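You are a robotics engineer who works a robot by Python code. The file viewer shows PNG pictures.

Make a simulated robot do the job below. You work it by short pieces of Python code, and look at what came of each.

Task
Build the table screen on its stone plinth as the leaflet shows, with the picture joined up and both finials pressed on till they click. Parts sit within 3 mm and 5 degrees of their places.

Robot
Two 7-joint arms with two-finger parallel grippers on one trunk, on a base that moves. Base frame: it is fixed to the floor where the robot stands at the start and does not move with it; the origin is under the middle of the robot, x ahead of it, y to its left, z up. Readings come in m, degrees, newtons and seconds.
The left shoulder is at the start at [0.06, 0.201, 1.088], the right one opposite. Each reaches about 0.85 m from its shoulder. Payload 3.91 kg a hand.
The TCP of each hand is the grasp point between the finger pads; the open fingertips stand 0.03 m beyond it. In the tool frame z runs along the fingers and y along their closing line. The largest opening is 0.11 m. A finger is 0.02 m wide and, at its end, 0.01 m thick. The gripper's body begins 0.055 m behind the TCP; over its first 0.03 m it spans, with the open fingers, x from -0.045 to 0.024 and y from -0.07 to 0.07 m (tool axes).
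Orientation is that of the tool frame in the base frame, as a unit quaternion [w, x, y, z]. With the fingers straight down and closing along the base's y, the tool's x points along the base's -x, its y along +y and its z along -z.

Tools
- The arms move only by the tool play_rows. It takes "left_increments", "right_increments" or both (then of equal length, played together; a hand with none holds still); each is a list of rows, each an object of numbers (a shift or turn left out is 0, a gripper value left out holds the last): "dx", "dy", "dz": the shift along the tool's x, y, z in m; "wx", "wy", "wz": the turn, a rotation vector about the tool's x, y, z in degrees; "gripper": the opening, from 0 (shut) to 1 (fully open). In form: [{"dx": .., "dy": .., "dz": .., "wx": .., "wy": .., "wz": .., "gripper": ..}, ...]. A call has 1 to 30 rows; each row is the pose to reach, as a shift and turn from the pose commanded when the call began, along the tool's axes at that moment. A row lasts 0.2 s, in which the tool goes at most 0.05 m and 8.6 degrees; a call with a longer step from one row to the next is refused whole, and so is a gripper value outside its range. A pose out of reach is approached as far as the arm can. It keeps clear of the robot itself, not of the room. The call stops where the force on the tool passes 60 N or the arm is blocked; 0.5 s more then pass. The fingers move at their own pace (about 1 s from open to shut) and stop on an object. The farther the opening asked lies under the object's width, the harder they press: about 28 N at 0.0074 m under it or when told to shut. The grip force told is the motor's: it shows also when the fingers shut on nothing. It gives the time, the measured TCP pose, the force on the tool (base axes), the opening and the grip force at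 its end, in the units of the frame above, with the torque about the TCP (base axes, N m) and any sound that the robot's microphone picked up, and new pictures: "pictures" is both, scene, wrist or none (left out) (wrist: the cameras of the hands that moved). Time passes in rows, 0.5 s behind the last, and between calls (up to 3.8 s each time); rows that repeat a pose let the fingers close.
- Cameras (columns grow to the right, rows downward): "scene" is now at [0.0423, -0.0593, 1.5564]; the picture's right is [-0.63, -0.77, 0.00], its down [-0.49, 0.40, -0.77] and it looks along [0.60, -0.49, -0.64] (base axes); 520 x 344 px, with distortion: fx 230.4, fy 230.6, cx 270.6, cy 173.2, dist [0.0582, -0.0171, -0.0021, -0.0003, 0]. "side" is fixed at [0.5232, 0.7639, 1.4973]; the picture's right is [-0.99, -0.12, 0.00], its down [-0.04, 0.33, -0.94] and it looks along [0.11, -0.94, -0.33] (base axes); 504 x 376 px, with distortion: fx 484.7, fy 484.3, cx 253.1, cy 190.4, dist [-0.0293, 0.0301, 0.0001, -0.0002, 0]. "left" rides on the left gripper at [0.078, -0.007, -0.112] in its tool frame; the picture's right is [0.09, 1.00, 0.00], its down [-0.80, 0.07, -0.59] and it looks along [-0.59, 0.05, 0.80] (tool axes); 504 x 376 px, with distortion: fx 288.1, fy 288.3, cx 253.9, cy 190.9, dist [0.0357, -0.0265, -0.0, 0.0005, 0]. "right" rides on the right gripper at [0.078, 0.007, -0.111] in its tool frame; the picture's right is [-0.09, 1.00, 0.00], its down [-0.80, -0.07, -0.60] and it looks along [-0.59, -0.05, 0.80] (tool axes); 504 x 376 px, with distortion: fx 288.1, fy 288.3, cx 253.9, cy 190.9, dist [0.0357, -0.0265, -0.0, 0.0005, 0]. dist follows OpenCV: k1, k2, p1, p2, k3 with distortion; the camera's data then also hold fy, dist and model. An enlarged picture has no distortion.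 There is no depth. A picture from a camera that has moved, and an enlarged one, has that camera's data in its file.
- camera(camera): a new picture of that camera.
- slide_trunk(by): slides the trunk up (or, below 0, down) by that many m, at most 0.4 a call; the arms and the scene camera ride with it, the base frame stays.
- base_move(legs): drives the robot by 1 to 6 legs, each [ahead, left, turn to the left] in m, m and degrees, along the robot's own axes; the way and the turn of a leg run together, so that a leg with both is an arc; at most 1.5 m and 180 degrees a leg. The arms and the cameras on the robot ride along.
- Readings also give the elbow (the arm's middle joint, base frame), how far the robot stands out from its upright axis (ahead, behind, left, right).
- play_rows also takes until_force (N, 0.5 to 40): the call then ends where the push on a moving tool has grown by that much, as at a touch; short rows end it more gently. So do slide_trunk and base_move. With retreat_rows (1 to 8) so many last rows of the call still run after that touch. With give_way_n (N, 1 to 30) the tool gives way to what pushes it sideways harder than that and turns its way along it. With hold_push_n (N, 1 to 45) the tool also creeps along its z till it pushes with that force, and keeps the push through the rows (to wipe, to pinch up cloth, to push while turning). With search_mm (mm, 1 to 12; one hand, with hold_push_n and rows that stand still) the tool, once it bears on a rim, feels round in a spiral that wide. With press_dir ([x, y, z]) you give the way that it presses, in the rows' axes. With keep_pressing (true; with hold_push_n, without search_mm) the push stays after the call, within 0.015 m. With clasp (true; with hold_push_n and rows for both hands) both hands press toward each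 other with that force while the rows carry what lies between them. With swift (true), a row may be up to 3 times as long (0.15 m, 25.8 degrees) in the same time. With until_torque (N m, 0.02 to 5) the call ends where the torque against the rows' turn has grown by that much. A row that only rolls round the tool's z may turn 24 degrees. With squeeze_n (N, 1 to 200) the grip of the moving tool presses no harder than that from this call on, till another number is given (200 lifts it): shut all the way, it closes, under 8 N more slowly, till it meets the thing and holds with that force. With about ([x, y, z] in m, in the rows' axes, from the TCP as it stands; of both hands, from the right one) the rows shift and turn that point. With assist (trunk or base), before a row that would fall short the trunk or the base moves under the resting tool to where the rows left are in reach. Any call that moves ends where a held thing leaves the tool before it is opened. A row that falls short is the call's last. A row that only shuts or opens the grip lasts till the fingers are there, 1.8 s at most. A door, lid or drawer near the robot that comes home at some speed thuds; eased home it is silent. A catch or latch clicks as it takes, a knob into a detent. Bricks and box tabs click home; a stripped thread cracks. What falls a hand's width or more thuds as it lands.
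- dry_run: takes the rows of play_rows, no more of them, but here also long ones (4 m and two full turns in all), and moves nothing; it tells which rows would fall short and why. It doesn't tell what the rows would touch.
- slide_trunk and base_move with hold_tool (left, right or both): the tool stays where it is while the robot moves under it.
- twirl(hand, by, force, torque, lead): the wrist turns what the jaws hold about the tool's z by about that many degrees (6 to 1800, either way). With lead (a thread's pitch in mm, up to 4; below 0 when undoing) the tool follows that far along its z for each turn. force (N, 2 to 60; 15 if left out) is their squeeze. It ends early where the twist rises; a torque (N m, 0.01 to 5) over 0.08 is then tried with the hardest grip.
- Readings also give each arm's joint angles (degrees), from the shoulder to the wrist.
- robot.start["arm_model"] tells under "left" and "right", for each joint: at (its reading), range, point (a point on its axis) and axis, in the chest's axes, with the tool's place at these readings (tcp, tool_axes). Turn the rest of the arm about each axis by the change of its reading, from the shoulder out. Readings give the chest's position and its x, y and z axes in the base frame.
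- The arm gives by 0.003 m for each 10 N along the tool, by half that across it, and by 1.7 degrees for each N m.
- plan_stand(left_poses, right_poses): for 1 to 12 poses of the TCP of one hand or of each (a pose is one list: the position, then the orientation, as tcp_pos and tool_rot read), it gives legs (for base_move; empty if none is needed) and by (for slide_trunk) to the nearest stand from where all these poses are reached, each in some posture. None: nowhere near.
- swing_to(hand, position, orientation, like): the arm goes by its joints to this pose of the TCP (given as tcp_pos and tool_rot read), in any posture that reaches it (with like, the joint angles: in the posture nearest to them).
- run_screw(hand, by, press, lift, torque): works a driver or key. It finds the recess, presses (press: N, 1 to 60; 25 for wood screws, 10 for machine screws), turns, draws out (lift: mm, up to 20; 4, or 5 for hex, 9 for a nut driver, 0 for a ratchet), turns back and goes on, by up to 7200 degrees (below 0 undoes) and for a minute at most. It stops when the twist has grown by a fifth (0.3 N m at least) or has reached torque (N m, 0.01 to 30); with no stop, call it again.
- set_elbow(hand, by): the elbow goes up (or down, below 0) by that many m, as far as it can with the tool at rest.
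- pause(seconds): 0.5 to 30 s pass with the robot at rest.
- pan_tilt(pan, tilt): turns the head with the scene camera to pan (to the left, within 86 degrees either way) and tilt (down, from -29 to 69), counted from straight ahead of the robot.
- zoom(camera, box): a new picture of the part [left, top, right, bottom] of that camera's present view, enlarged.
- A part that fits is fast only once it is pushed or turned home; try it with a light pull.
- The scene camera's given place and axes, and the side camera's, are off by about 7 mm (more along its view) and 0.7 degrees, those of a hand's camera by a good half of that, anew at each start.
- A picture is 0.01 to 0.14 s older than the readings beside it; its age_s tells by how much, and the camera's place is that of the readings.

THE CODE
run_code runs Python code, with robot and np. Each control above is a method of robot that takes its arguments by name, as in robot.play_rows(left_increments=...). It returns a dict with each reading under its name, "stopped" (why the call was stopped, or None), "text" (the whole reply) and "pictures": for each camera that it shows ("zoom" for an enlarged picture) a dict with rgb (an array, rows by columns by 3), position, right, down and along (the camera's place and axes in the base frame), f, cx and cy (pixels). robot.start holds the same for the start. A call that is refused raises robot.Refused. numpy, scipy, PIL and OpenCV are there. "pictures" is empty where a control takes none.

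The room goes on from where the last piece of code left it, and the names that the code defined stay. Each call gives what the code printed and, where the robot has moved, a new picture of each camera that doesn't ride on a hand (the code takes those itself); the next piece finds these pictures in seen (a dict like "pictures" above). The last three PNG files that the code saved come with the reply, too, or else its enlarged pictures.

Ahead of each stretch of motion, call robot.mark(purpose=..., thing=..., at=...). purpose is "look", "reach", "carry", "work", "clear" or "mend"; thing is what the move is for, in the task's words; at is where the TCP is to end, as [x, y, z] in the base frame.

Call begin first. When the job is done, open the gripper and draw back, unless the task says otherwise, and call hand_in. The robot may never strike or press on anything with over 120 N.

Request:
begin()

```text
The code runs in /workdir/runs/start0.
t: 0.0
left_tcp_pos: [0.3775, -0.0055, 1.195]
left_tool_rot: [0.0, 0.0, 1.0, 0.0]
left_force: [-0.7, -0.5, -0.6]
left_ft_torque: [-0.03, 0.02, -0.03]
left_finger_gap: 0.1103
left_grip_force: 0.0
left_joint angles: [-46.2, 23.8, -3.7, 82.4, -13.1, 87.7, 44.7]
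left_elbow: [0.1517, 0.2145, 1.4128]
right_tcp_pos: [0.2668, -0.4081, 1.1706]
right_tool_rot: [-0.001, 0.001, 1.0, 0.001]
right_force: [0.3, 0.1, 0.5]
right_ft_torque: [-0.02, 0.03, -0.03]
right_finger_gap: 0.1101
right_grip_force: 0.1
right_joint angles: [34.6, -14.8, 7.3, 102.2, -16.0, 83.3, -26.8]
right_elbow: [-0.0102, -0.2687, 1.4125]
trunk travel left (down, up): [-0.532, 0.058]
robot x, y, heading: [0.0006, -0.0001, 0.2]
stands out: [0.43, 0.287, 0.298, 0.478]
chest position: [0.001, -0.0006, 1.088]
chest axes: [[1.0, 0.0, -0.001], [0.0, 1.0, 0.0008], [0.001, -0.0008, 1.0]]
head pan, tilt: [-39.4, 39.5]
at 0 s; pictures: scene, side
```

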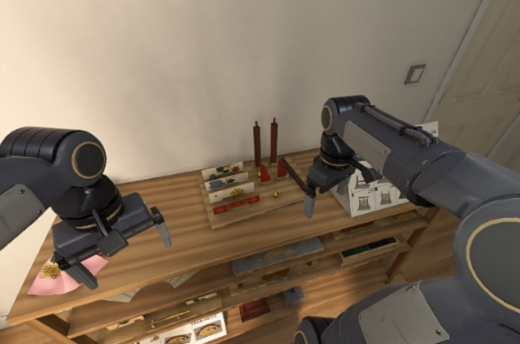

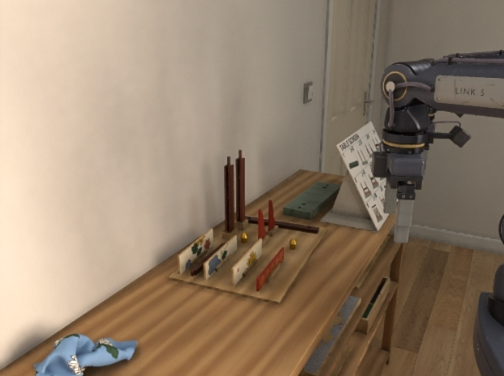

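```python
from PIL import Image
import cv2
print(robot.start.keys())
print(robot.start['arm_model'])
def save(p,name):
    Image.fromarray(np.asarray(p['rgb']).astype(np.uint8)).save(name)
r=robot.zoom(camera='side',box=[320,110,410,240]); save(r['pictures']['zoom'],'a.png'); print(r['text'])
r=robot.zoom(camera='side',box=[160,140,340,310]); save(r['pictures']['zoom'],'b.png')
r=robot.zoom(camera='scene',box=[320,110,450,230]); save(r['pictures']['zoom'],'c.png')
print({k:(v if k!='rgb' else v.shape) for k,v in r['pictures']['zoom'].items()})
```

```text
dict_keys(['stopped', 'text', 't', 'left_tcp_pos', 'left_tool_rot', 'left_force', 'left_ft_torque', 'left_finger_gap', 'left_grip_force', 'left_joint angles', 'left_elbow', 'right_tcp_pos', 'right_tool_rot', 'right_force', 'right_ft_torque', 'right_finger_gap', 'right_grip_force', 'right_joint angles', 'right_elbow', 'trunk travel left (down, up)', 'robot x, y, heading', 'stands out', 'chest position', 'chest axes', 'head pan, tilt', 'pictures', 'arm_model'])
{'left': {'at': [-46.2, 23.8, -3.75, 82.38, -13.14, 87.74, 44.69], 'range': [[-129.0, 129.0], [-84.0, 118.0], [-147.0, 147.0], [2.0, 152.0], [-164.0, 164.0], [-115.0, 115.0], [-172.0, 172.0]], 'point': [[0.0591, 0.1469, -0.151], [0.0589, 0.2022, 0.0001], [0.0872, 0.2064, 0.0974], [0.1531, 0.216, 0.3245], [0.224, 0.1459, 0.3207], [0.3746, -0.0033, 0.3126], [0.3747, -0.0033, 0.2426]], 'axis': [[-0.0009, 0.3436, 0.9391], [0.722, 0.65, -0.2371], [-0.2784, -0.0408, -0.9596], [0.679, 0.6982, -0.2267], [-0.7102, 0.703, 0.0379], [0.7035, 0.7107, 0.0004], [-0.0013, 0.0008, 1.0]], 'slides': [False, False, False, False, False, False, False], 'tcp': [0.3749, -0.0035, 0.1076], 'tool_axes': [[-1.0, 0.0004, -0.0013], [0.0004, 1.0, -0.0008], [0.0013, -0.0008, -1.0]]}, 'right': {'at':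 [34.58, -14.85, 7.27, 102.2, -15.97, 83.31, -26.81], 'range': [[-129.0, 129.0], [-84.0, 118.0], [-147.0, 147.0], [2.0, 152.0], [-164.0, 164.0], [-115.0, 115.0], [-172.0, 172.0]], 'point': [[0.0591, -0.1455, -0.1508], [0.0589, -0.2006, 0.0004], [0.0375, -0.2203, 0.0976], [-0.0127, -0.2662, 0.3242], [0.0758, -0.3109, 0.3127], [0.2639, -0.406, 0.2882], [0.264, -0.4061, 0.2182]], 'axis': [[0.0009, 0.3422, -0.9396], [0.5673, 0.7736, 0.2823], [-0.2119, -0.1941, 0.9578], [0.4621, 0.8437, 0.2732], [0.8865, -0.4482, -0.1154], [0.4512, 0.8924, -0.0001], [0.0009, -0.0006, -1.0]], 'slides': [False, False, False, False, False, False, False], 'tcp': [0.2641, -0.4061, 0.0832], 'tool_axes': [[-1.0, 0.0002, -0.0009], [0.0002, 1.0, -0.0006], [0.0009, -0.0006, -1.0]]}}
2.88 times; it has an f, cx and cy of its own
{'position': array([ 0.0423, -0.0593,  1.5564]), 'right': array([-0.6342, -0.7732,  0.    ]), 'down': array([-0.4927,  0.4041, -0.7707]), 'along': array([ 0.5959, -0.4887, -0.6373]), 'f': 670.7, 'cx': -65.6, 'cy': 182.1, 'age_s': 0.029, 'rgb': (347, 520, 3)}
at 0 s; pictures: a.png, b.png, c.png
```

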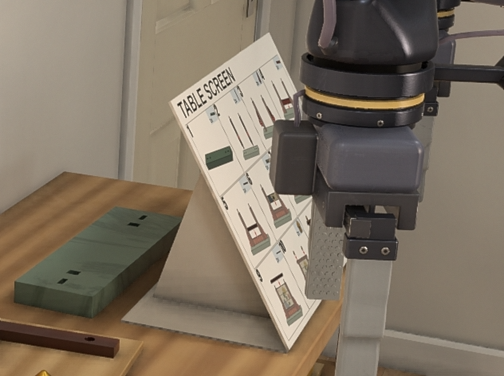

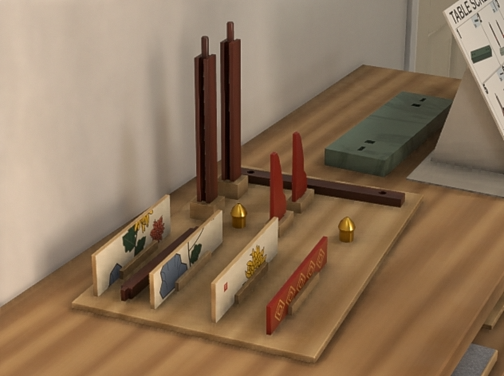

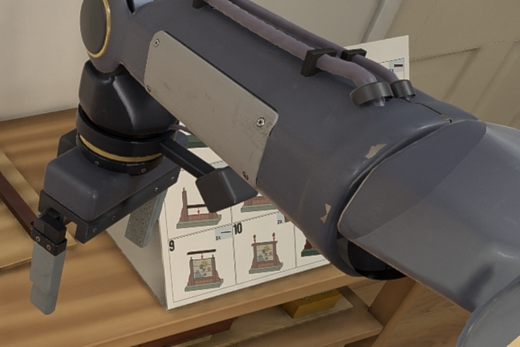

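```python
r=robot.camera(camera='right'); save(r['pictures']['right'],'a.png'); print({k:(v if k!='rgb' else v.shape) for k,v in r['pictures']['right'].items()})
r=robot.camera(camera='left'); save(r['pictures']['left'],'b.png')
r=robot.zoom(camera='scene',box=[185,110,335,235]); save(r['pictures']['zoom'],'c.png')
```

```text
{'position': array([ 0.1878, -0.4007,  1.2813]), 'right': array([8.89e-02, 9.96e-01, 8.00e-04]), 'down': array([ 0.8013, -0.072 ,  0.5939]), 'along': array([ 0.5917, -0.0522, -0.8045]), 'f': 288.1, 'cx': 253.9, 'cy': 190.9, 'fy': 288.3, 'dist': array([ 0.0357, -0.0265, -0.    ,  0.0005,  0.    ]), 'model': 'radial', 'age_s': 0.035, 'rgb': (376, 504, 3)}
at 0 s; pictures: a.png, b.png, c.png
```

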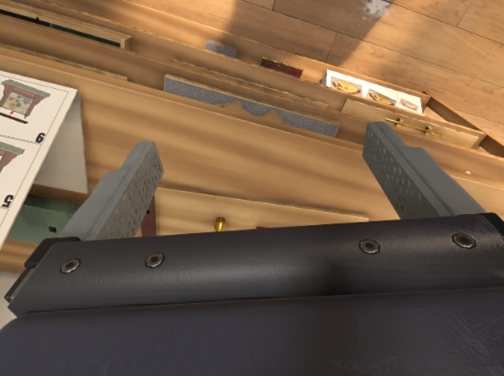

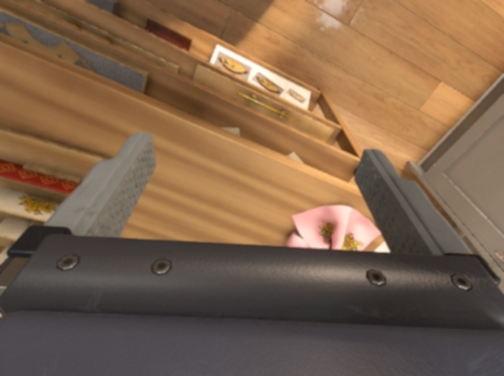

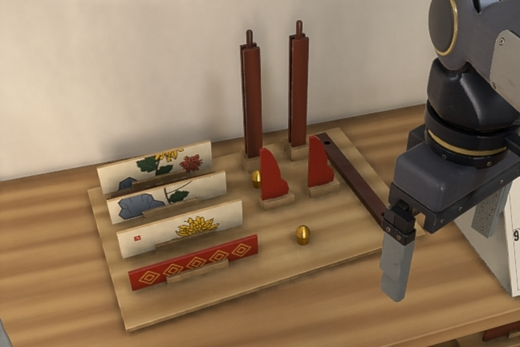

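```python
from scipy.spatial.transform import Rotation as Rot
def ray(p,uv):
    u,v=uv
    if 'dist' in p and p.get('dist') is not None:
        K=np.array([[p['f'],0,p['cx']],[0,p.get('fy',p['f']),p['cy']],[0,0,1]])
        x,y=cv2.undistortPoints(np.array([[[u,v]]],float),K,np.array(p['dist'],float))[0,0]
    else:
        x=(u-p['cx'])/p['f']; y=(v-p['cy'])/p.get('fy',p['f'])
    d=x*np.array(p['right'])+y*np.array(p['down'])+np.array(p['along'])
    return np.array(p['position'],float), d/np.linalg.norm(d)
def tri(*obs):
    A=np.zeros((3,3));b=np.zeros(3);rs=[]
    for p,uv in obs:
        o,d=ray(p,uv);M=np.eye(3)-np.outer(d,d);A+=M;b+=M@o;rs.append((o,d))
    X=np.linalg.solve(A,b)
    return X,[float(np.linalg.norm(np.cross(X-o,d))) for o,d in rs]
def onz(p,uv,z):
    o,d=ray(p,uv);return o+d*(z-o[2])/d[2]
def proj(p,X):
    X=np.atleast_2d(X)-np.array(p['position'])
    c=np.stack([X@np.array(p['right']),X@np.array(p['down']),X@np.array(p['along'])],1)
    K=np.array([[p['f'],0,p['cx']],[0,p.get('fy',p['f']),p['cy']],[0,0,1]])
    d=np.array(p['dist'],float) if p.get('dist') is not None else np.zeros(5)
    return cv2.projectPoints(c,np.zeros(3),np.zeros(3),K,d)[0][:,0]
def Z(cam,box,name=None,up=2):
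    p=robot.zoom(camera=cam,box=[int(b) for b in box])['pictures']['zoom']
    if name: show(p,name,up)
    return p
def show(p,name,up=2,grid=True,pts=None):
    im=np.asarray(p['rgb']).astype(np.uint8)
    h,w=im.shape[:2]
    im=cv2.resize(im,(w*up,h*up),interpolation=cv2.INTER_CUBIC)
    if grid:
        for x in range(0,w,50):
            cv2.line(im,(int((x+.5)*up),0),(int((x+.5)*up),8),(0,255,255),1); cv2.putText(im,str(x),(x*up+2,20),0,0.4,(0,255,255),1)
        for y in range(0,h,50):
            cv2.line(im,(0,int((y+.5)*up)),(8,int((y+.5)*up)),(0,255,255),1); cv2.putText(im,str(y),(10,y*up+5),0,0.4,(0,255,255),1)
    if pts is not None:
        for u,v in proj(p,np.array(pts)):
            if abs(u)<5000 and abs(v)<5000: cv2.drawMarker(im,(int(round((u+.5)*up-.5)),int(round((v+.5)*up-.5))),(0,255,0),cv2.MARKER_CROSS,9,1)
    Image.fromarray(im).save(name)
np.set_printoptions(precision=4,suppress=True)
s1=Z('side',[195,140,315,260],'a.png')
s2=Z('side',[165,215,305,310],'b.png')
c1=Z('scene',[195,155,275,230],'c.png')
```

```text
at 0 s; pictures: a.png, b.png, c.png
```

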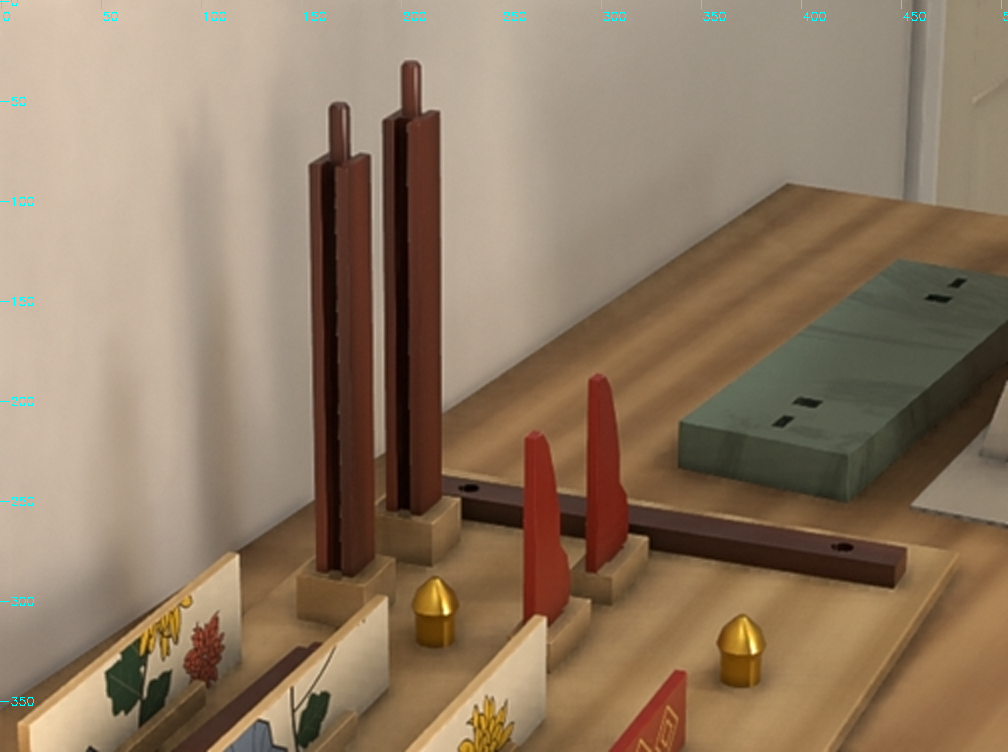

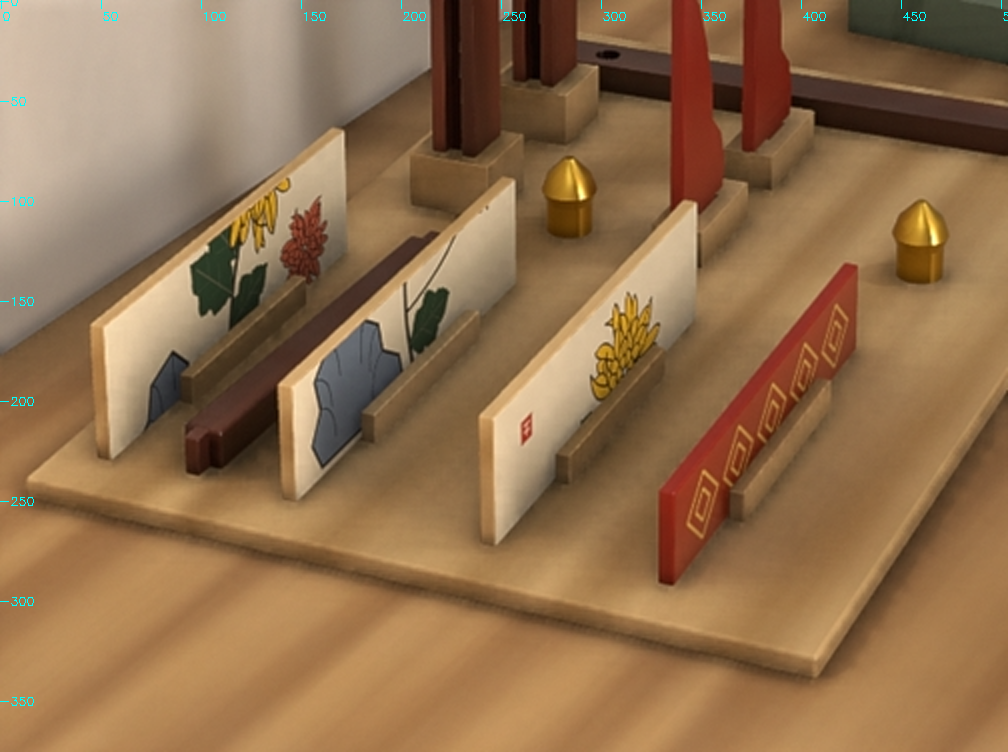

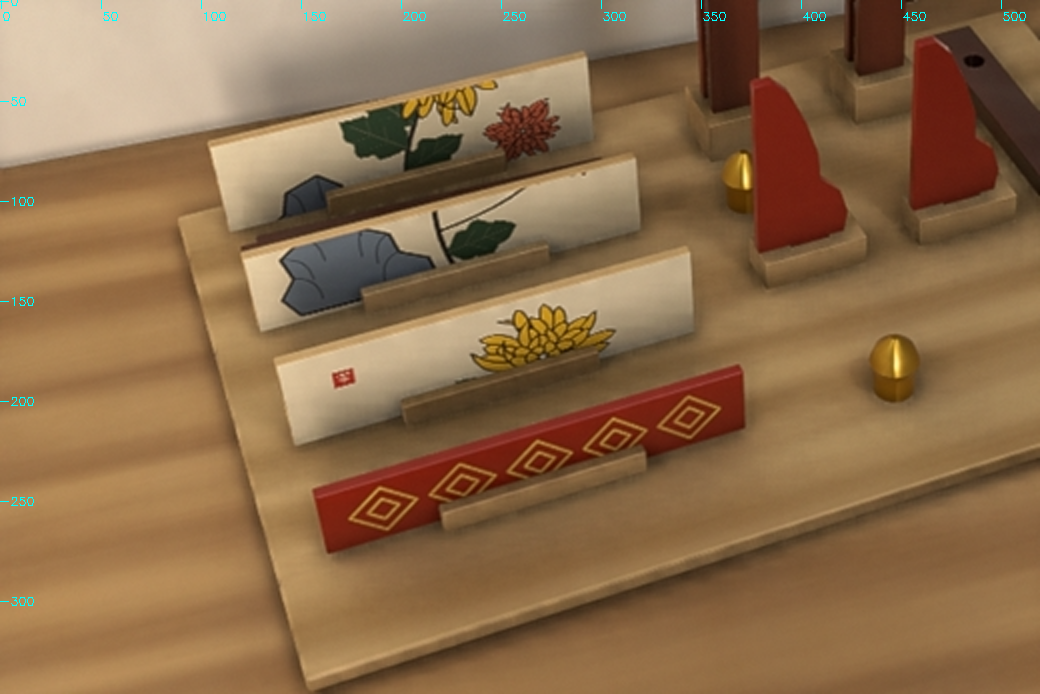

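```python
def D(x,y,up=2): return ((x+.5)/up-.5,(y+.5)/up-.5)
c2=Z('scene',[240,112,320,205],'c.png')
pts={
'tray_fl':((s2,D(817,660)),(c1,D(309,680))),
'tray_bl':((s2,D(27,478)),(c1,D(179,217))),
'apronTL':((s2,D(674,491)),(c1,D(316,495))),
'apronTR':((s2,D(857,266)),(c1,D(743,371))),
'apronBL':((s2,D(674,584)),(c1,D(329,552))),
'topTL':((s2,D(494,419)),(c1,D(277,364))),
'topTR':((s2,D(697,202)),(c1,D(690,252))),
'topBL':((s2,D(496,544)),(c1,D(295,445))),
'botTL':((s2,D(292,386)),(c1,D(244,255))),
'botTR':((s2,D(515,180)),(c1,D(636,159))),
'midTL':((s2,D(103,326)),(c1,D(210,147))),
'midTR':((s2,D(344,130)),(c1,D(587,56))),
'fin1':((s2,D(921,199)),(c1,D(896,334))),
'fin2':((s2,D(569,156)),(c1,D(743,149))),
'hole':((s2,D(607,55)),(c1,D(974,61))),
}
for k,v in pts.items(): print(k,*tri(*v))
s3=Z('side',[270,160,360,230],'a.png')
s4=Z('side',[330,115,410,235],'b.png')
```

```text
tray_fl [ 0.5805 -0.2254  0.8653] [0.001418934987428712, 0.0014189349874285829]
tray_bl [ 0.8719 -0.3107  0.8649] [0.0014691155583667404, 0.0014691155583667125]
apronTL [ 0.6318 -0.263   0.903 ] [0.0017780654713581267, 0.0017780654713581334]
apronTR [ 0.5803 -0.4411  0.9019] [0.0026166233548426247, 0.002616623354842183]
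apronBL [ 0.6318 -0.2628  0.8675] [0.0015181926471695096, 0.0015181926471695285]
topTL [ 0.6961 -0.2817  0.9161] [0.001513992167220573, 0.0015139921672204402]
topTR [ 0.6439 -0.46    0.9164] [0.002703138335496798, 0.002703138335496875]
topBL [ 0.6957 -0.281   0.8674] [0.0018476915134230673, 0.00184769151342297]
botTL [ 0.7718 -0.3043  0.9123] [0.0011056657955871782, 0.0011056657955870327]
botTR [ 0.719  -0.4825  0.9112] [0.0026792584540888563, 0.0026792584540887834]
midTL [ 0.8446 -0.3251  0.9199] [0.001947609573590271, 0.0019476095735900664]
midTR [ 0.7926 -0.5048  0.9194] [0.00236470844095615, 0.0023647084409558748]
fin1 [ 0.5584 -0.5093  0.8992] [0.0030042786307719893, 0.003004278630771703]
fin2 [ 0.7048 -0.5355  0.8987] [0.0024602109812840553, 0.002460210981284074]
hole [ 0.7086 -0.6919  0.8775] [0.0033892707157126257, 0.0033892707157126252]
at 0 s; pictures: c.png, a.png, b.png
```

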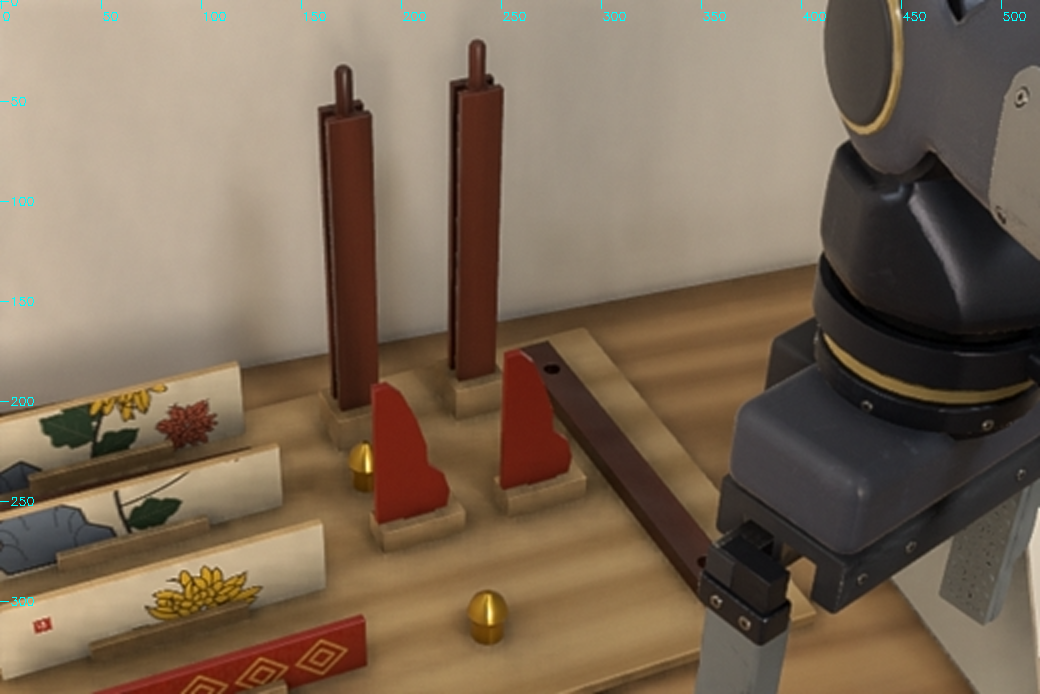

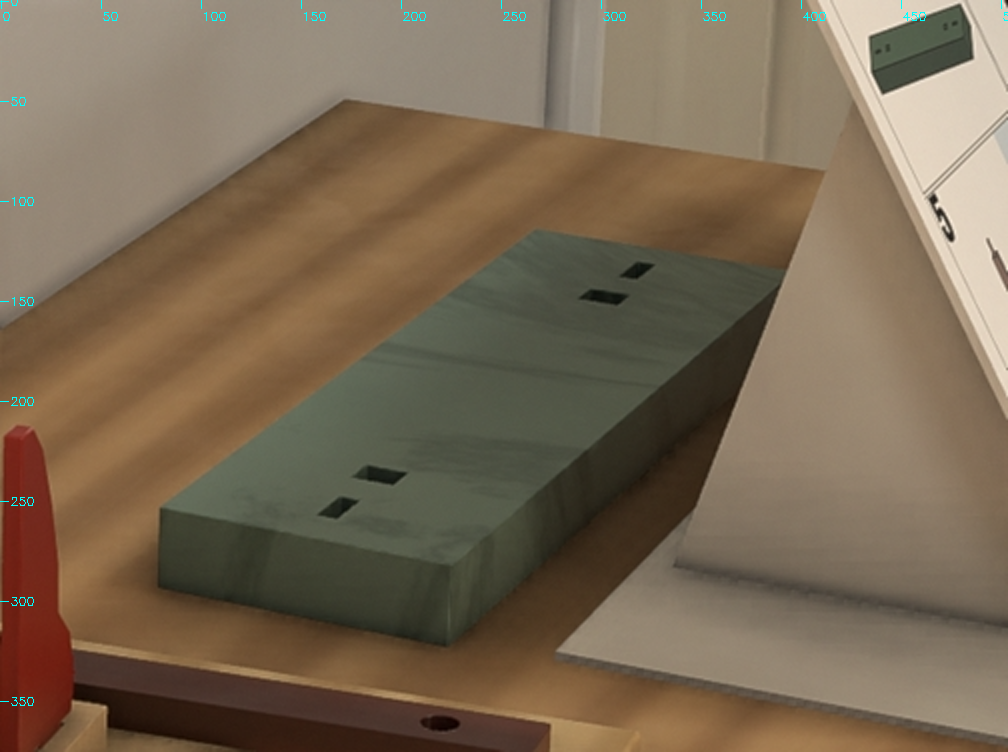

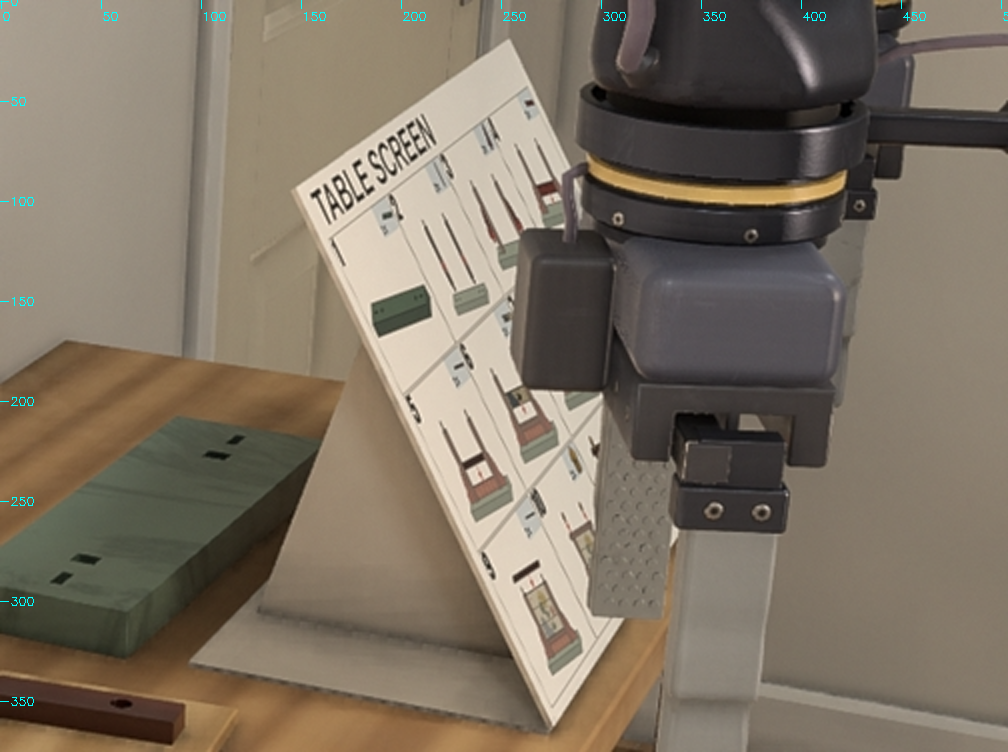

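```python
th=np.radians(-16.2)
U=np.array([np.cos(th),np.sin(th),0]);V=np.array([-np.sin(th),np.cos(th),0]);W=np.array([0,0,1.])
RT=np.stack([U,V,W],1)
def T(X): return np.asarray(X)@RT
def B(x): return RT@np.asarray(x,float)
zt=0.858
for k,v in pts.items(): print(k,T(tri(*v)[0]))
for n,a,b in [('post1',D(339,103),D(343,66)),('post2',D(411,61),D(477,40)),('br1',D(535,433),D(380,383)),('br2',D(598,375),D(513,350))]:
    X,e=tri((s1,a),(c2,b));print(n,T(X),e)
for n,uv in [('pl_bl',D(159,587)),('pl_fl',D(449,645)),('standbl',D(555,658)),('table_br',D(347,100)),('tableb',D(0,327))]:
    print(n,T(onz(s3,uv,zt)))
for n,uv in [('pl_bl',D(161,509)),('pl_fl',D(452,565)),('pl_br',D(537,230)),('m1',D(380,474)),('m2',D(604,297)),('b1',D(338,507)),('b2',D(637,270))]:
    print(n,T(onz(s3,uv,zt+0.034)))
print('leaf fl',T(onz(s4,D(552,733),zt)))
sc=robot.start['pictures']['scene'];sd=robot.start['pictures']['side']
for uv in [(8,320),(200,268),(350,224)]: print('edge',T(onz(sc,uv,zt)))
print('leaf TR',T(tri((s4,D(510,39)),(sc,(437,121)))[0]))
print(T(robot.start['right_tcp_pos']),T(robot.start['left_tcp_pos']))
```

```text
tray_fl [ 0.6203 -0.0545  0.8653]
tray_bl [ 0.924  -0.0551  0.8649]
apronTL [ 0.6801 -0.0763  0.903 ]
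apronTR [ 0.6803 -0.2617  0.9019]
apronBL [ 0.68   -0.0761  0.8675]
topTL [ 0.7471 -0.0763  0.9161]
topTR [ 0.7467 -0.2621  0.9164]
topBL [ 0.7465 -0.0758  0.8674]
botTL [ 0.8261 -0.0769  0.9123]
botTR [ 0.8251 -0.2628  0.9112]
midTL [ 0.9018 -0.0766  0.9199]
midTR [ 0.902  -0.2636  0.9194]
fin1 [ 0.6783 -0.3333  0.8992]
fin2 [ 0.8263 -0.3176  0.8987]
hole [ 0.8735 -0.4667  0.8775]
post1 [ 0.8795 -0.3323  1.1202] [0.003497759049212793, 0.0034977590492127554]
post2 [ 0.8798 -0.4129  1.1203] [0.0037395512991311177, 0.0037395512991310153]
br1 [ 0.7715 -0.3082  0.9835] [0.002868800780172257, 0.0028688007801721694]
br2 [ 0.7718 -0.3889  0.9832] [0.003337819396581274, 0.003337819396581463]
pl_bl [ 0.8013 -0.5881  0.858 ]
pl_fl [ 0.7016 -0.5788  0.858 ]
standbl [ 0.6682 -0.5817  0.858 ]
table_br [ 0.9096 -1.1233  0.858 ]
tableb [ 0.9397 -0.8014  0.858 ]
pl_bl [ 0.7954 -0.5714  0.892 ]
pl_fl [ 0.697  -0.5622  0.892 ]
pl_br [ 0.7625 -0.8884  0.892 ]
m1 [ 0.7408 -0.628   0.892 ]
m2 [ 0.7201 -0.8252  0.892 ]
b1 [ 0.7443 -0.595   0.892 ]
b2 [ 0.717  -0.8585  0.892 ]
leaf fl [ 0.4747 -0.5704  0.858 ]
edge [0.5478 0.4907 0.858 ]
edge [0.4901 0.0115 0.858 ]
edge [ 0.4435 -0.5326  0.858 ]
leaf TR [ 0.5889 -0.992   1.121 ]
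[ 0.3701 -0.3175  1.1706] [0.364 0.1   1.195]
at 0 s; pictures: none, as the robot has not moved
```

```python
s5=Z('side',[300,220,504,376],'a.png')
s6=Z('side',[360,60,504,250],'b.png')
c3=Z('scene',[220,190,460,344],'c.png')
```

```text
at 0 s; pictures: a.png, b.png, c.png
```

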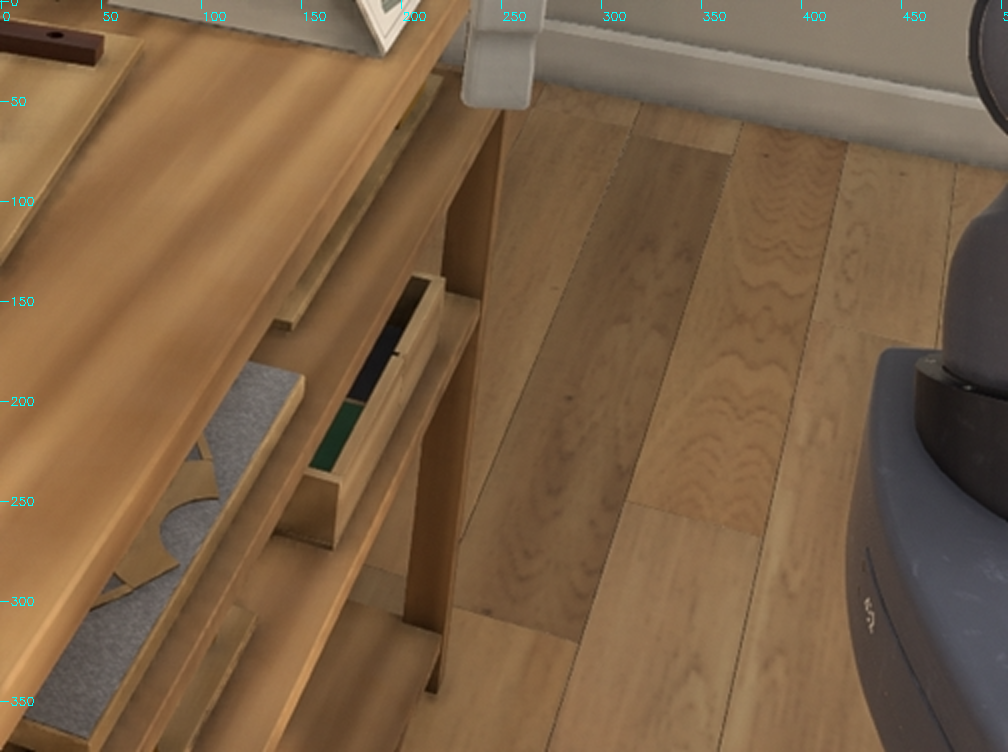

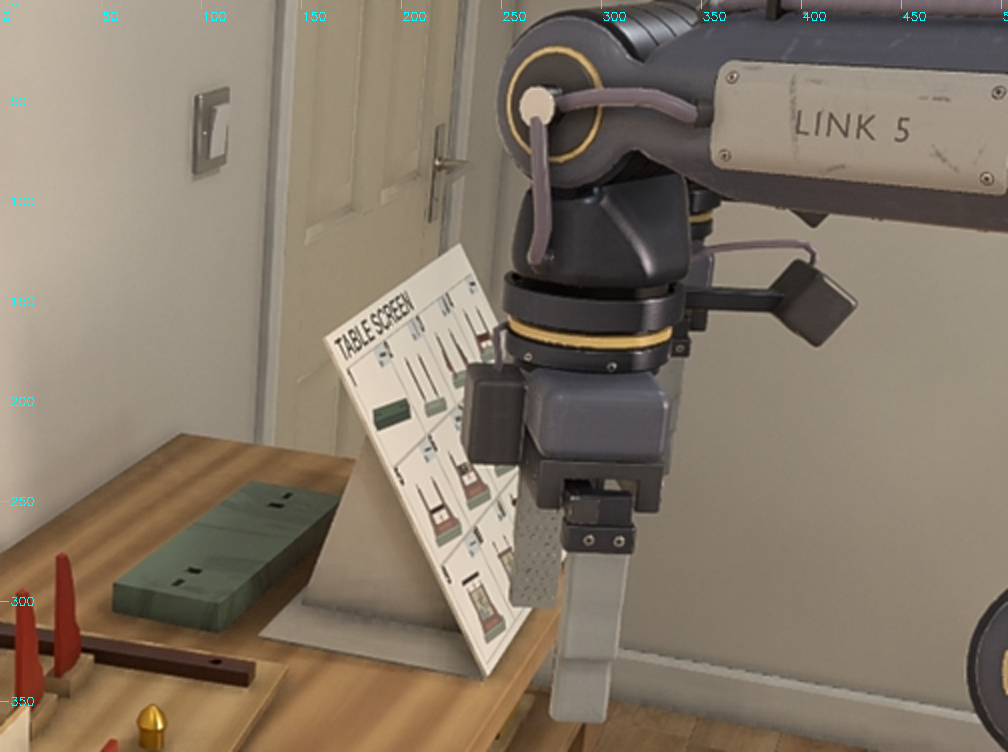

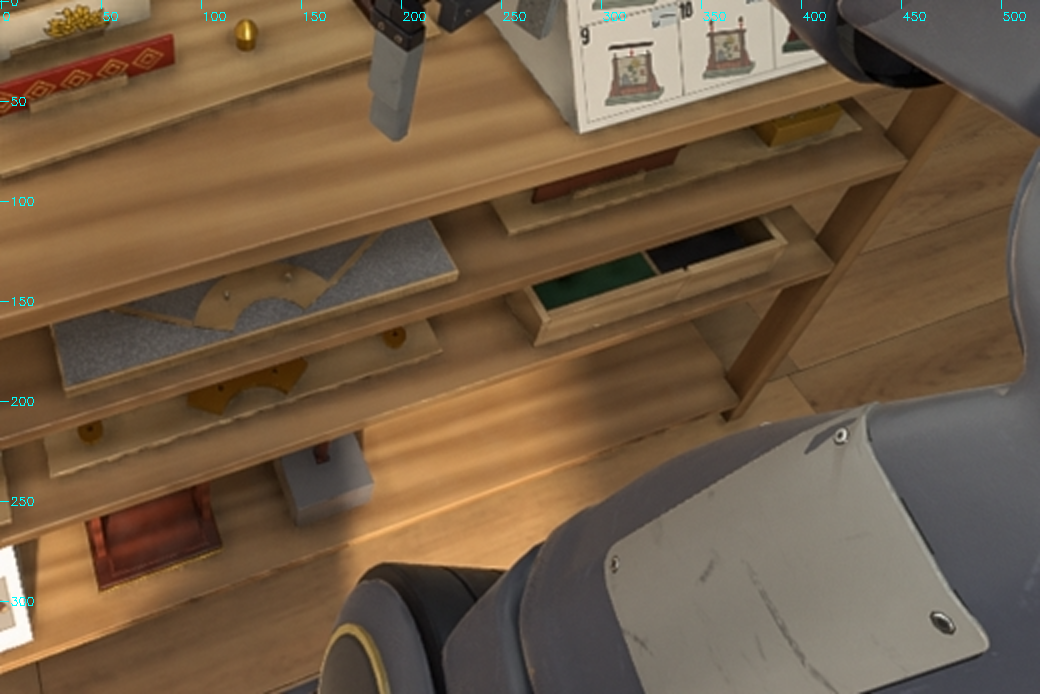

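```python
def onplane(p,uv,P0,n):
    o,d=ray(p,uv);return o+d*((np.asarray(P0)-o)@n)/(d@n)
L0=np.array(robot.start['left_tcp_pos'])
for n,uv,y in [('cam far',D(857,305),0),('cam low',D(820,346),0),('cam top',D(805,259),0),('cam lens',D(795,330),-0.007),('flangeL',D(503,290),0),('flangeR',D(684,295),0),('box',D(464,370),0.01),('boxlow',D(466,462),0.01),('wristL',D(497,110),0),('wristTop',D(560,12),0),('tipL',D(551,720),0.06),('tipR',D(606,722),0.06),('ftopL',D(565,552),0.068),('ftopR',D(628,555),0.068),('step',D(585,658),0.066),('clampL',D(562,530),0.07),('clampR',D(636,530),0.07)]:
    print(n,onplane(s6,uv,L0+[0,y,0],np.array([0,1,0]))-L0)
AM=robot.start['arm_model']
def fk(side,q,full=False):
    m=AM[side];R=np.eye(3);t=np.zeros(3);P=[]
    for i in range(7):
        a=np.array(m['axis'][i]);a/=np.linalg.norm(a);p=np.array(m['point'][i])
        P.append(R@p+t)
        Ri=Rot.from_rotvec(a*np.radians(q[i]-m['at'][i])).as_matrix()
        t=R@(p-Ri@p)+t;R=R@Ri
    if full: return R@np.array(m['tcp'])+t,R@np.array(m['tool_axes']).T,P
    return R@np.array(m['tcp'])+t,R@np.array(m['tool_axes']).T
P=np.array(AM['right']['point']);print(np.linalg.norm(P[3]-P[1]),np.linalg.norm(P[5]-P[3]))
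for e in [2,10,20,30,45,60]:
    q=list(AM['right']['at']);q[3]=e;_,_,P=fk('right',q,True);print(e,np.linalg.norm(P[5]-P[1]))
def Rdown(yaw):  # yaw=0: tool x along -X ; rotate about vertical
    return Rot.from_euler('z',yaw,degrees=True).as_matrix()@np.diag([-1.,1,-1])
def quat(R):
    q=Rot.from_matrix(R).as_quat();return [float(q[3]),float(q[0]),float(q[1]),float(q[2])]
def mat(q): return Rot.from_quat([q[1],q[2],q[3],q[0]]).as_matrix()
def pose(p,R): return [float(x) for x in p]+quat(R)
for yaw in (90,-90):
  ps=[pose(B([0.902,-0.17,0.935]),Rdown(yaw-16)),pose(B([0.88,-0.33,1.15]),Rdown(yaw-16)),pose(B([0.73,-0.735,1.2]),Rdown(yaw-22)),pose(B([0.717,-0.87,0.98]),Rdown(yaw-22))]
  print(yaw,'R',robot.plan_stand(right_poses=ps)['text'])
  print(yaw,'L',robot.plan_stand(left_poses=ps)['text'])
```

```text
cam far [-0.1033  0.      0.1302]
cam low [-0.0917  0.      0.1133]
cam top [-0.0812  0.      0.148 ]
cam lens [-0.0833 -0.007   0.1178]
flangeL [0.033  0.     0.1326]
flangeR [-0.0372  0.      0.1324]
box [0.0469 0.01   0.1017]
boxlow [0.043 0.01  0.063]
wristL [0.0415 0.     0.2036]
wristTop [0.0212 0.     0.2408]
tipL [ 0.008   0.06   -0.0275]
tipR [-0.0132  0.06   -0.0272]
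ftopL [0.0111 0.068  0.0468]
ftopR [-0.0122  0.068   0.0466]
step [-0.0011  0.066   0.0025]
clampL [0.0134 0.07   0.0563]
clampR [-0.0136  0.07    0.0575]
0.33804786643314283 0.31200576917743045
2 0.6499547087639526
10 0.6475835663302693
20 0.6401930421872292
30 0.6279385928998021
45 0.60065218986896
60 0.5631112539809938
90 R legs: None
by: None
90 L legs: None
by: None
-90 R legs: None
by: None
-90 L legs: None
by: None
at 0 s; pictures: scene, side
```

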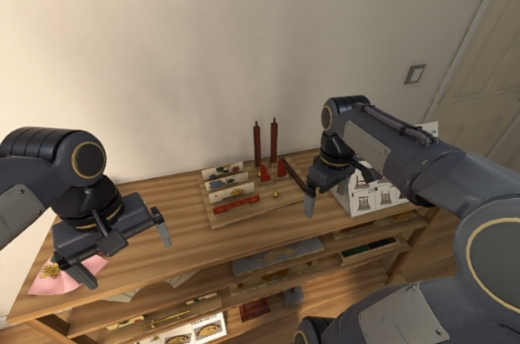

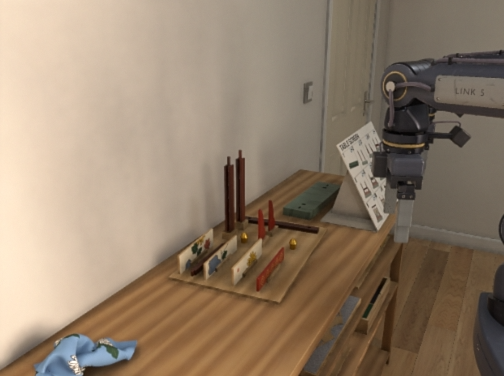

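```python
th2=np.radians(-22);U2=np.array([np.cos(th2),np.sin(th2),0]);V2=np.array([-np.sin(th2),np.cos(th2),0]);RP=np.stack([U2,V2,W],1)
def TP(X): return np.asarray(X)@RP
def BP(x): return RP@np.asarray(x,float)
print('edge',TP(B([0.5478,0.4907,0])),TP(B([0.4435,-0.5326,0])),'plinth',TP(B([0.73,-0.735,0])),'mid',TP(B([0.902,-0.17,0])),'post',TP(B([0.88,-0.33,0])))
G={'mid':(B([0.902,-0.17,0.935]),-16),'post':(B([0.88,-0.33,1.15]),-16),'ins':(B([0.73,-0.735,1.2]),-22),'brR':(B([0.717,-0.87,0.98]),-22)}
for ks in (['mid'],['post'],['ins'],['brR'],['post','ins','brR'],['mid','ins']):
  for yaw in (90,-90):
    ps=[pose(G[k][0],Rdown(yaw+G[k][1])) for k in ks]
    print(ks,yaw,'R',robot.plan_stand(right_poses=ps)['text'].replace('\n',' '))
```

```text
edge [0.4954 0.5435 0.    ] [ 0.4951 -0.4851  0.    ] plinth [ 0.8005 -0.6575  0.    ] mid [ 0.9146 -0.078   0.    ] post [ 0.9088 -0.2394  0.    ]
['mid'] 90 R legs: [[0.15, -0.15, 0.0], [0.0, 0.0, 60.0]] by: 0.0
['mid'] -90 R legs: [[0.15, -0.15, 0.0], [0.0, 0.0, 60.0]] by: 0.0
['post'] 90 R legs: [[0.15, -0.15, 0.0], [0.0, 0.0, 15.0]] by: 0.0
['post'] -90 R legs: [[0.15, -0.15, 0.0], [0.0, 0.0, 15.0]] by: 0.0
['ins'] 90 R legs: [[0.0, -0.525, 0.0], [0.0, 0.0, 15.0]] by: 0.0
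['ins'] -90 R legs: [[0.0, -0.525, 0.0], [0.0, 0.0, 15.0]] by: 0.0
['brR'] 90 R legs: [[0.0, -0.525, 0.0]] by: 0.0
['brR'] -90 R legs: [[0.0, -0.525, 0.0]] by: 0.0
['post', 'ins', 'brR'] 90 R legs: [[0.0, -0.525, 0.0], [0.0, 0.0, 60.0]] by: 0.0
['post', 'ins', 'brR'] -90 R legs: [[0.0, -0.525, 0.0], [0.0, 0.0, 60.0]] by: 0.0
['mid', 'ins'] 90 R legs: None by: None
['mid', 'ins'] -90 R legs: None by: None
at 0 s; pictures: scene, side
```

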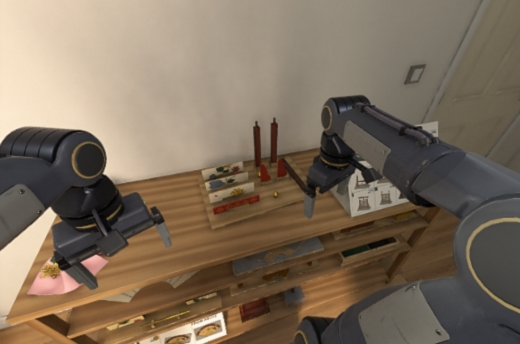

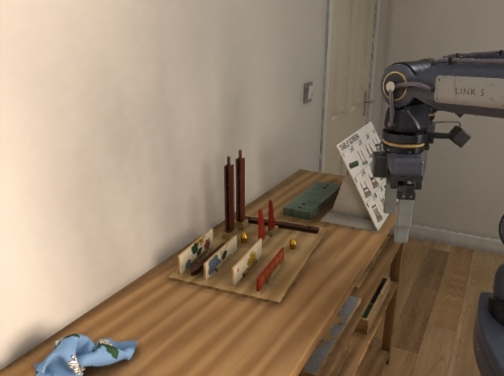

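```python
from scipy.optimize import least_squares
def Rtool(yawP,tilt=0):
    # yawP in table frame; tilt>0 leans the hand's back toward the camera side
    return Rdown(yawP-22)@Rot.from_euler('y',-tilt,degrees=True).as_matrix()
def ik(p,R,base,head,cz=1.146,q0=None,side='right'):
    Rc=Rot.from_euler('z',head,degrees=True).as_matrix();c=np.array([base[0],base[1],cz])
    pc=Rc.T@(p-c);Rt=Rc.T@R
    rg=np.array(AM[side]['range'])
    def f(q):
        t,Rr,P=fk(side,q,True)
        n=np.cross(P[5]-P[1],[0,0,1.]);n/=np.linalg.norm(n)
        return np.r_[(t-pc)*100,Rot.from_matrix(Rr.T@Rt).as_rotvec()*20,(P[3]-P[1])@n*1.0]
    w=pc-Rt[:,2]*0.205-np.array(AM[side]['point'][1]);az=np.degrees(np.arctan2(w[1],w[0]))
    yaw=np.degrees(np.arctan2(-Rt[1,0],-Rt[0,0]))
    if q0 is None: q0=np.clip([-az,30,0,60,0,80,(az-yaw+180)%360-180],rg[:,0]+1,rg[:,1]-1)
    s=least_squares(f,q0,bounds=(rg[:,0],rg[:,1]))
    _,_,P=fk(side,s.x,True)
    return s.x,np.linalg.norm(s.fun[:6]),Rc@P[3]+c,np.linalg.norm(w)
print(TP(Rtool(90,25)[:,2]),TP(Rtool(90,25)[:,0]))
tests={'post1':(B([0.88,-0.332,1.16]),Rtool(95.8)),'post1b':(B([0.88,-0.332,1.16]),Rtool(-84.2)),'mid':(B([0.905,-0.197,0.93]),Rtool(-84.2)),'midup':(B([0.905,-0.197,1.0]),Rtool(-84.2)),
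'ins':(BP([0.80,-0.685,1.2]),Rtool(-90)),'apr':(BP([0.80,-0.685,0.935]),Rtool(-90)),'finR':(BP([0.80,-0.757,1.19]),Rtool(-90)),'brR':(BP([0.80,-0.797,0.96]),Rtool(90,25)),'brL':(BP([0.80,-0.517,0.96]),Rtool(-90,25)),'fin1':(B([0.678,-0.333,0.9]),Rtool(-90)),'aprg':(B([0.683,-0.197,0.92]),Rtool(-84))}
for a,b,h in [(0.18,-0.36,55),(0.18,-0.38,60)]:
    print(a,b,h,BP([a,b,0]))
    for k,(p,R) in tests.items():
        q,e,el,d=ik(p,R,BP([a,b,0]),h-22);print('  ',k,q.round(0),round(e,3),TP(el).round(3),round(d,3))
print(robot.dry_run(right_increments=[{'dx':-0.1}]))
```

```text
[-0.      0.4226 -0.9063] [ 0.     -0.9063 -0.4226]
0.18 -0.36 55 [ 0.032  -0.4012  0.    ]
   post1 [ 16.  39. -26.  44.  -0.  88. -77.] 0.0 [ 0.615 -0.344  1.373] 0.603
   post1b [ 16.  39. -26.  44.  -0.  88. 103.] 0.0 [ 0.614 -0.344  1.374] 0.603
   mid [ 19.  70. -19.  28.  -0.  74. 115.] 0.0 [ 0.662 -0.258  1.219] 0.631
   midup [ 17.  65. -20.  26.  -0.  82. 115.] 0.0 [ 0.655 -0.262  1.25 ] 0.633
   ins [81. 13. -6. 62. -0. 85. 59.] 0.0 [ 0.535 -0.523  1.43 ] 0.558
   apr [85. 32. -2. 81.  0. 47. 59.] 0.0 [ 0.606 -0.566  1.354] 0.495
   finR [95. 21.  3. 49. -0. 89. 52.] 0.0 [ 0.554 -0.565  1.4  ] 0.591
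   brR [ 105.   54.    5.   34.   17.   91. -140.] 0.0 [ 0.598 -0.665  1.241] 0.622
   brL [ 36.  29. -24.  99. -38.  44. 118.] 0.0 [ 0.609 -0.429  1.393] 0.422
   fin1 [  7.  38. -29. 111.   0.  25. 116.] 0.0 [ 0.59  -0.321  1.388] 0.371
   aprg [ -7.  47. -27.  95.   0.  37. 127.] 0.0 [ 0.561 -0.256  1.373] 0.44
0.18 -0.38 60 [ 0.0245 -0.4198  0.    ]
   post1 [ 21.  37. -26.  45.  -0.  88. -76.] 0.0 [ 0.615 -0.346  1.378] 0.6
   post1b [ 21.  36. -26.  45.  -0.  88. 104.] 0.0 [ 0.615 -0.346  1.378] 0.6
   mid [ 23.  68. -19.  30.  -0.  73. 115.] 0.0 [ 0.665 -0.259  1.225] 0.628
   midup [ 21.  63. -20.  28.  -0.  81. 115.] 0.0 [ 0.657 -0.264  1.256] 0.63
   ins [94. 12.  2. 63. -0. 85. 58.] 0.0 [ 0.535 -0.522  1.434] 0.553
   apr [92. 32.  1. 83.  0. 46. 58.] 0.0 [ 0.609 -0.568  1.357] 0.489
   finR [105.  21.   8.  52.   0.  88.  52.] 0.0 [ 0.555 -0.564  1.405] 0.586
   brR [ 111.   53.    7.   37.   17.   90. -140.] 0.0 [ 0.601 -0.667  1.249] 0.617
   brL [ 42.  27. -22. 100. -38.  44. 119.] 0.0 [ 0.612 -0.43   1.395] 0.417
   fin1 [ 11.  37. -29. 111.   0.  25. 117.] 0.0 [ 0.593 -0.322  1.389] 0.368
   aprg [ -3.  45. -28.  95.   0.  37. 128.] 0.0 [ 0.564 -0.257  1.374] 0.438
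{'stopped': None, 'text': 'every row is in reach', 'every row is in reach': '', 'pictures': {}}
at 0 s; pictures: scene, side
```

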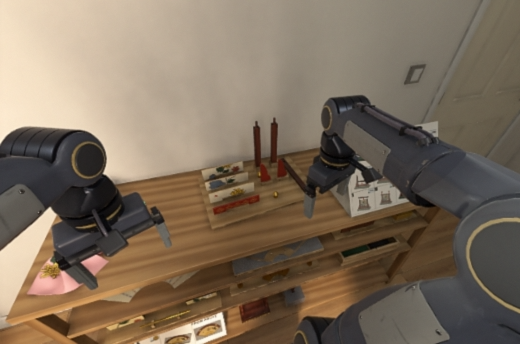

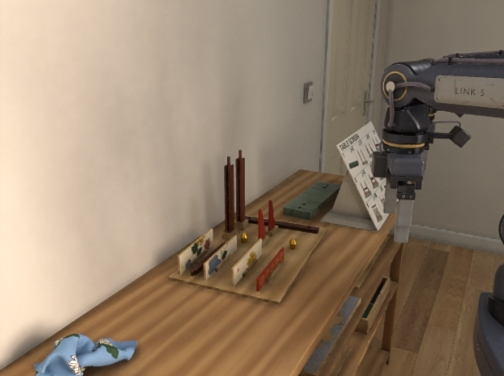

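```python
IM={}
IM['c0_posttop']=Z('scene',[235,110,295,150],'a.png')
IM['s_posttop']=Z('side',[210,142,262,181],'b.png')
IM['c0_br']=Z('scene',[245,148,305,188],'c.png')
for k in IM: print(k,IM[k]['f'],IM[k]['rgb'].shape)
```

```text
c0_posttop 2001.3 (347, 520, 3)
s_posttop 4664.8 (376, 504, 3)
c0_br 1998.6 (347, 520, 3)
at 0 s; pictures: a.png, b.png, c.png
```

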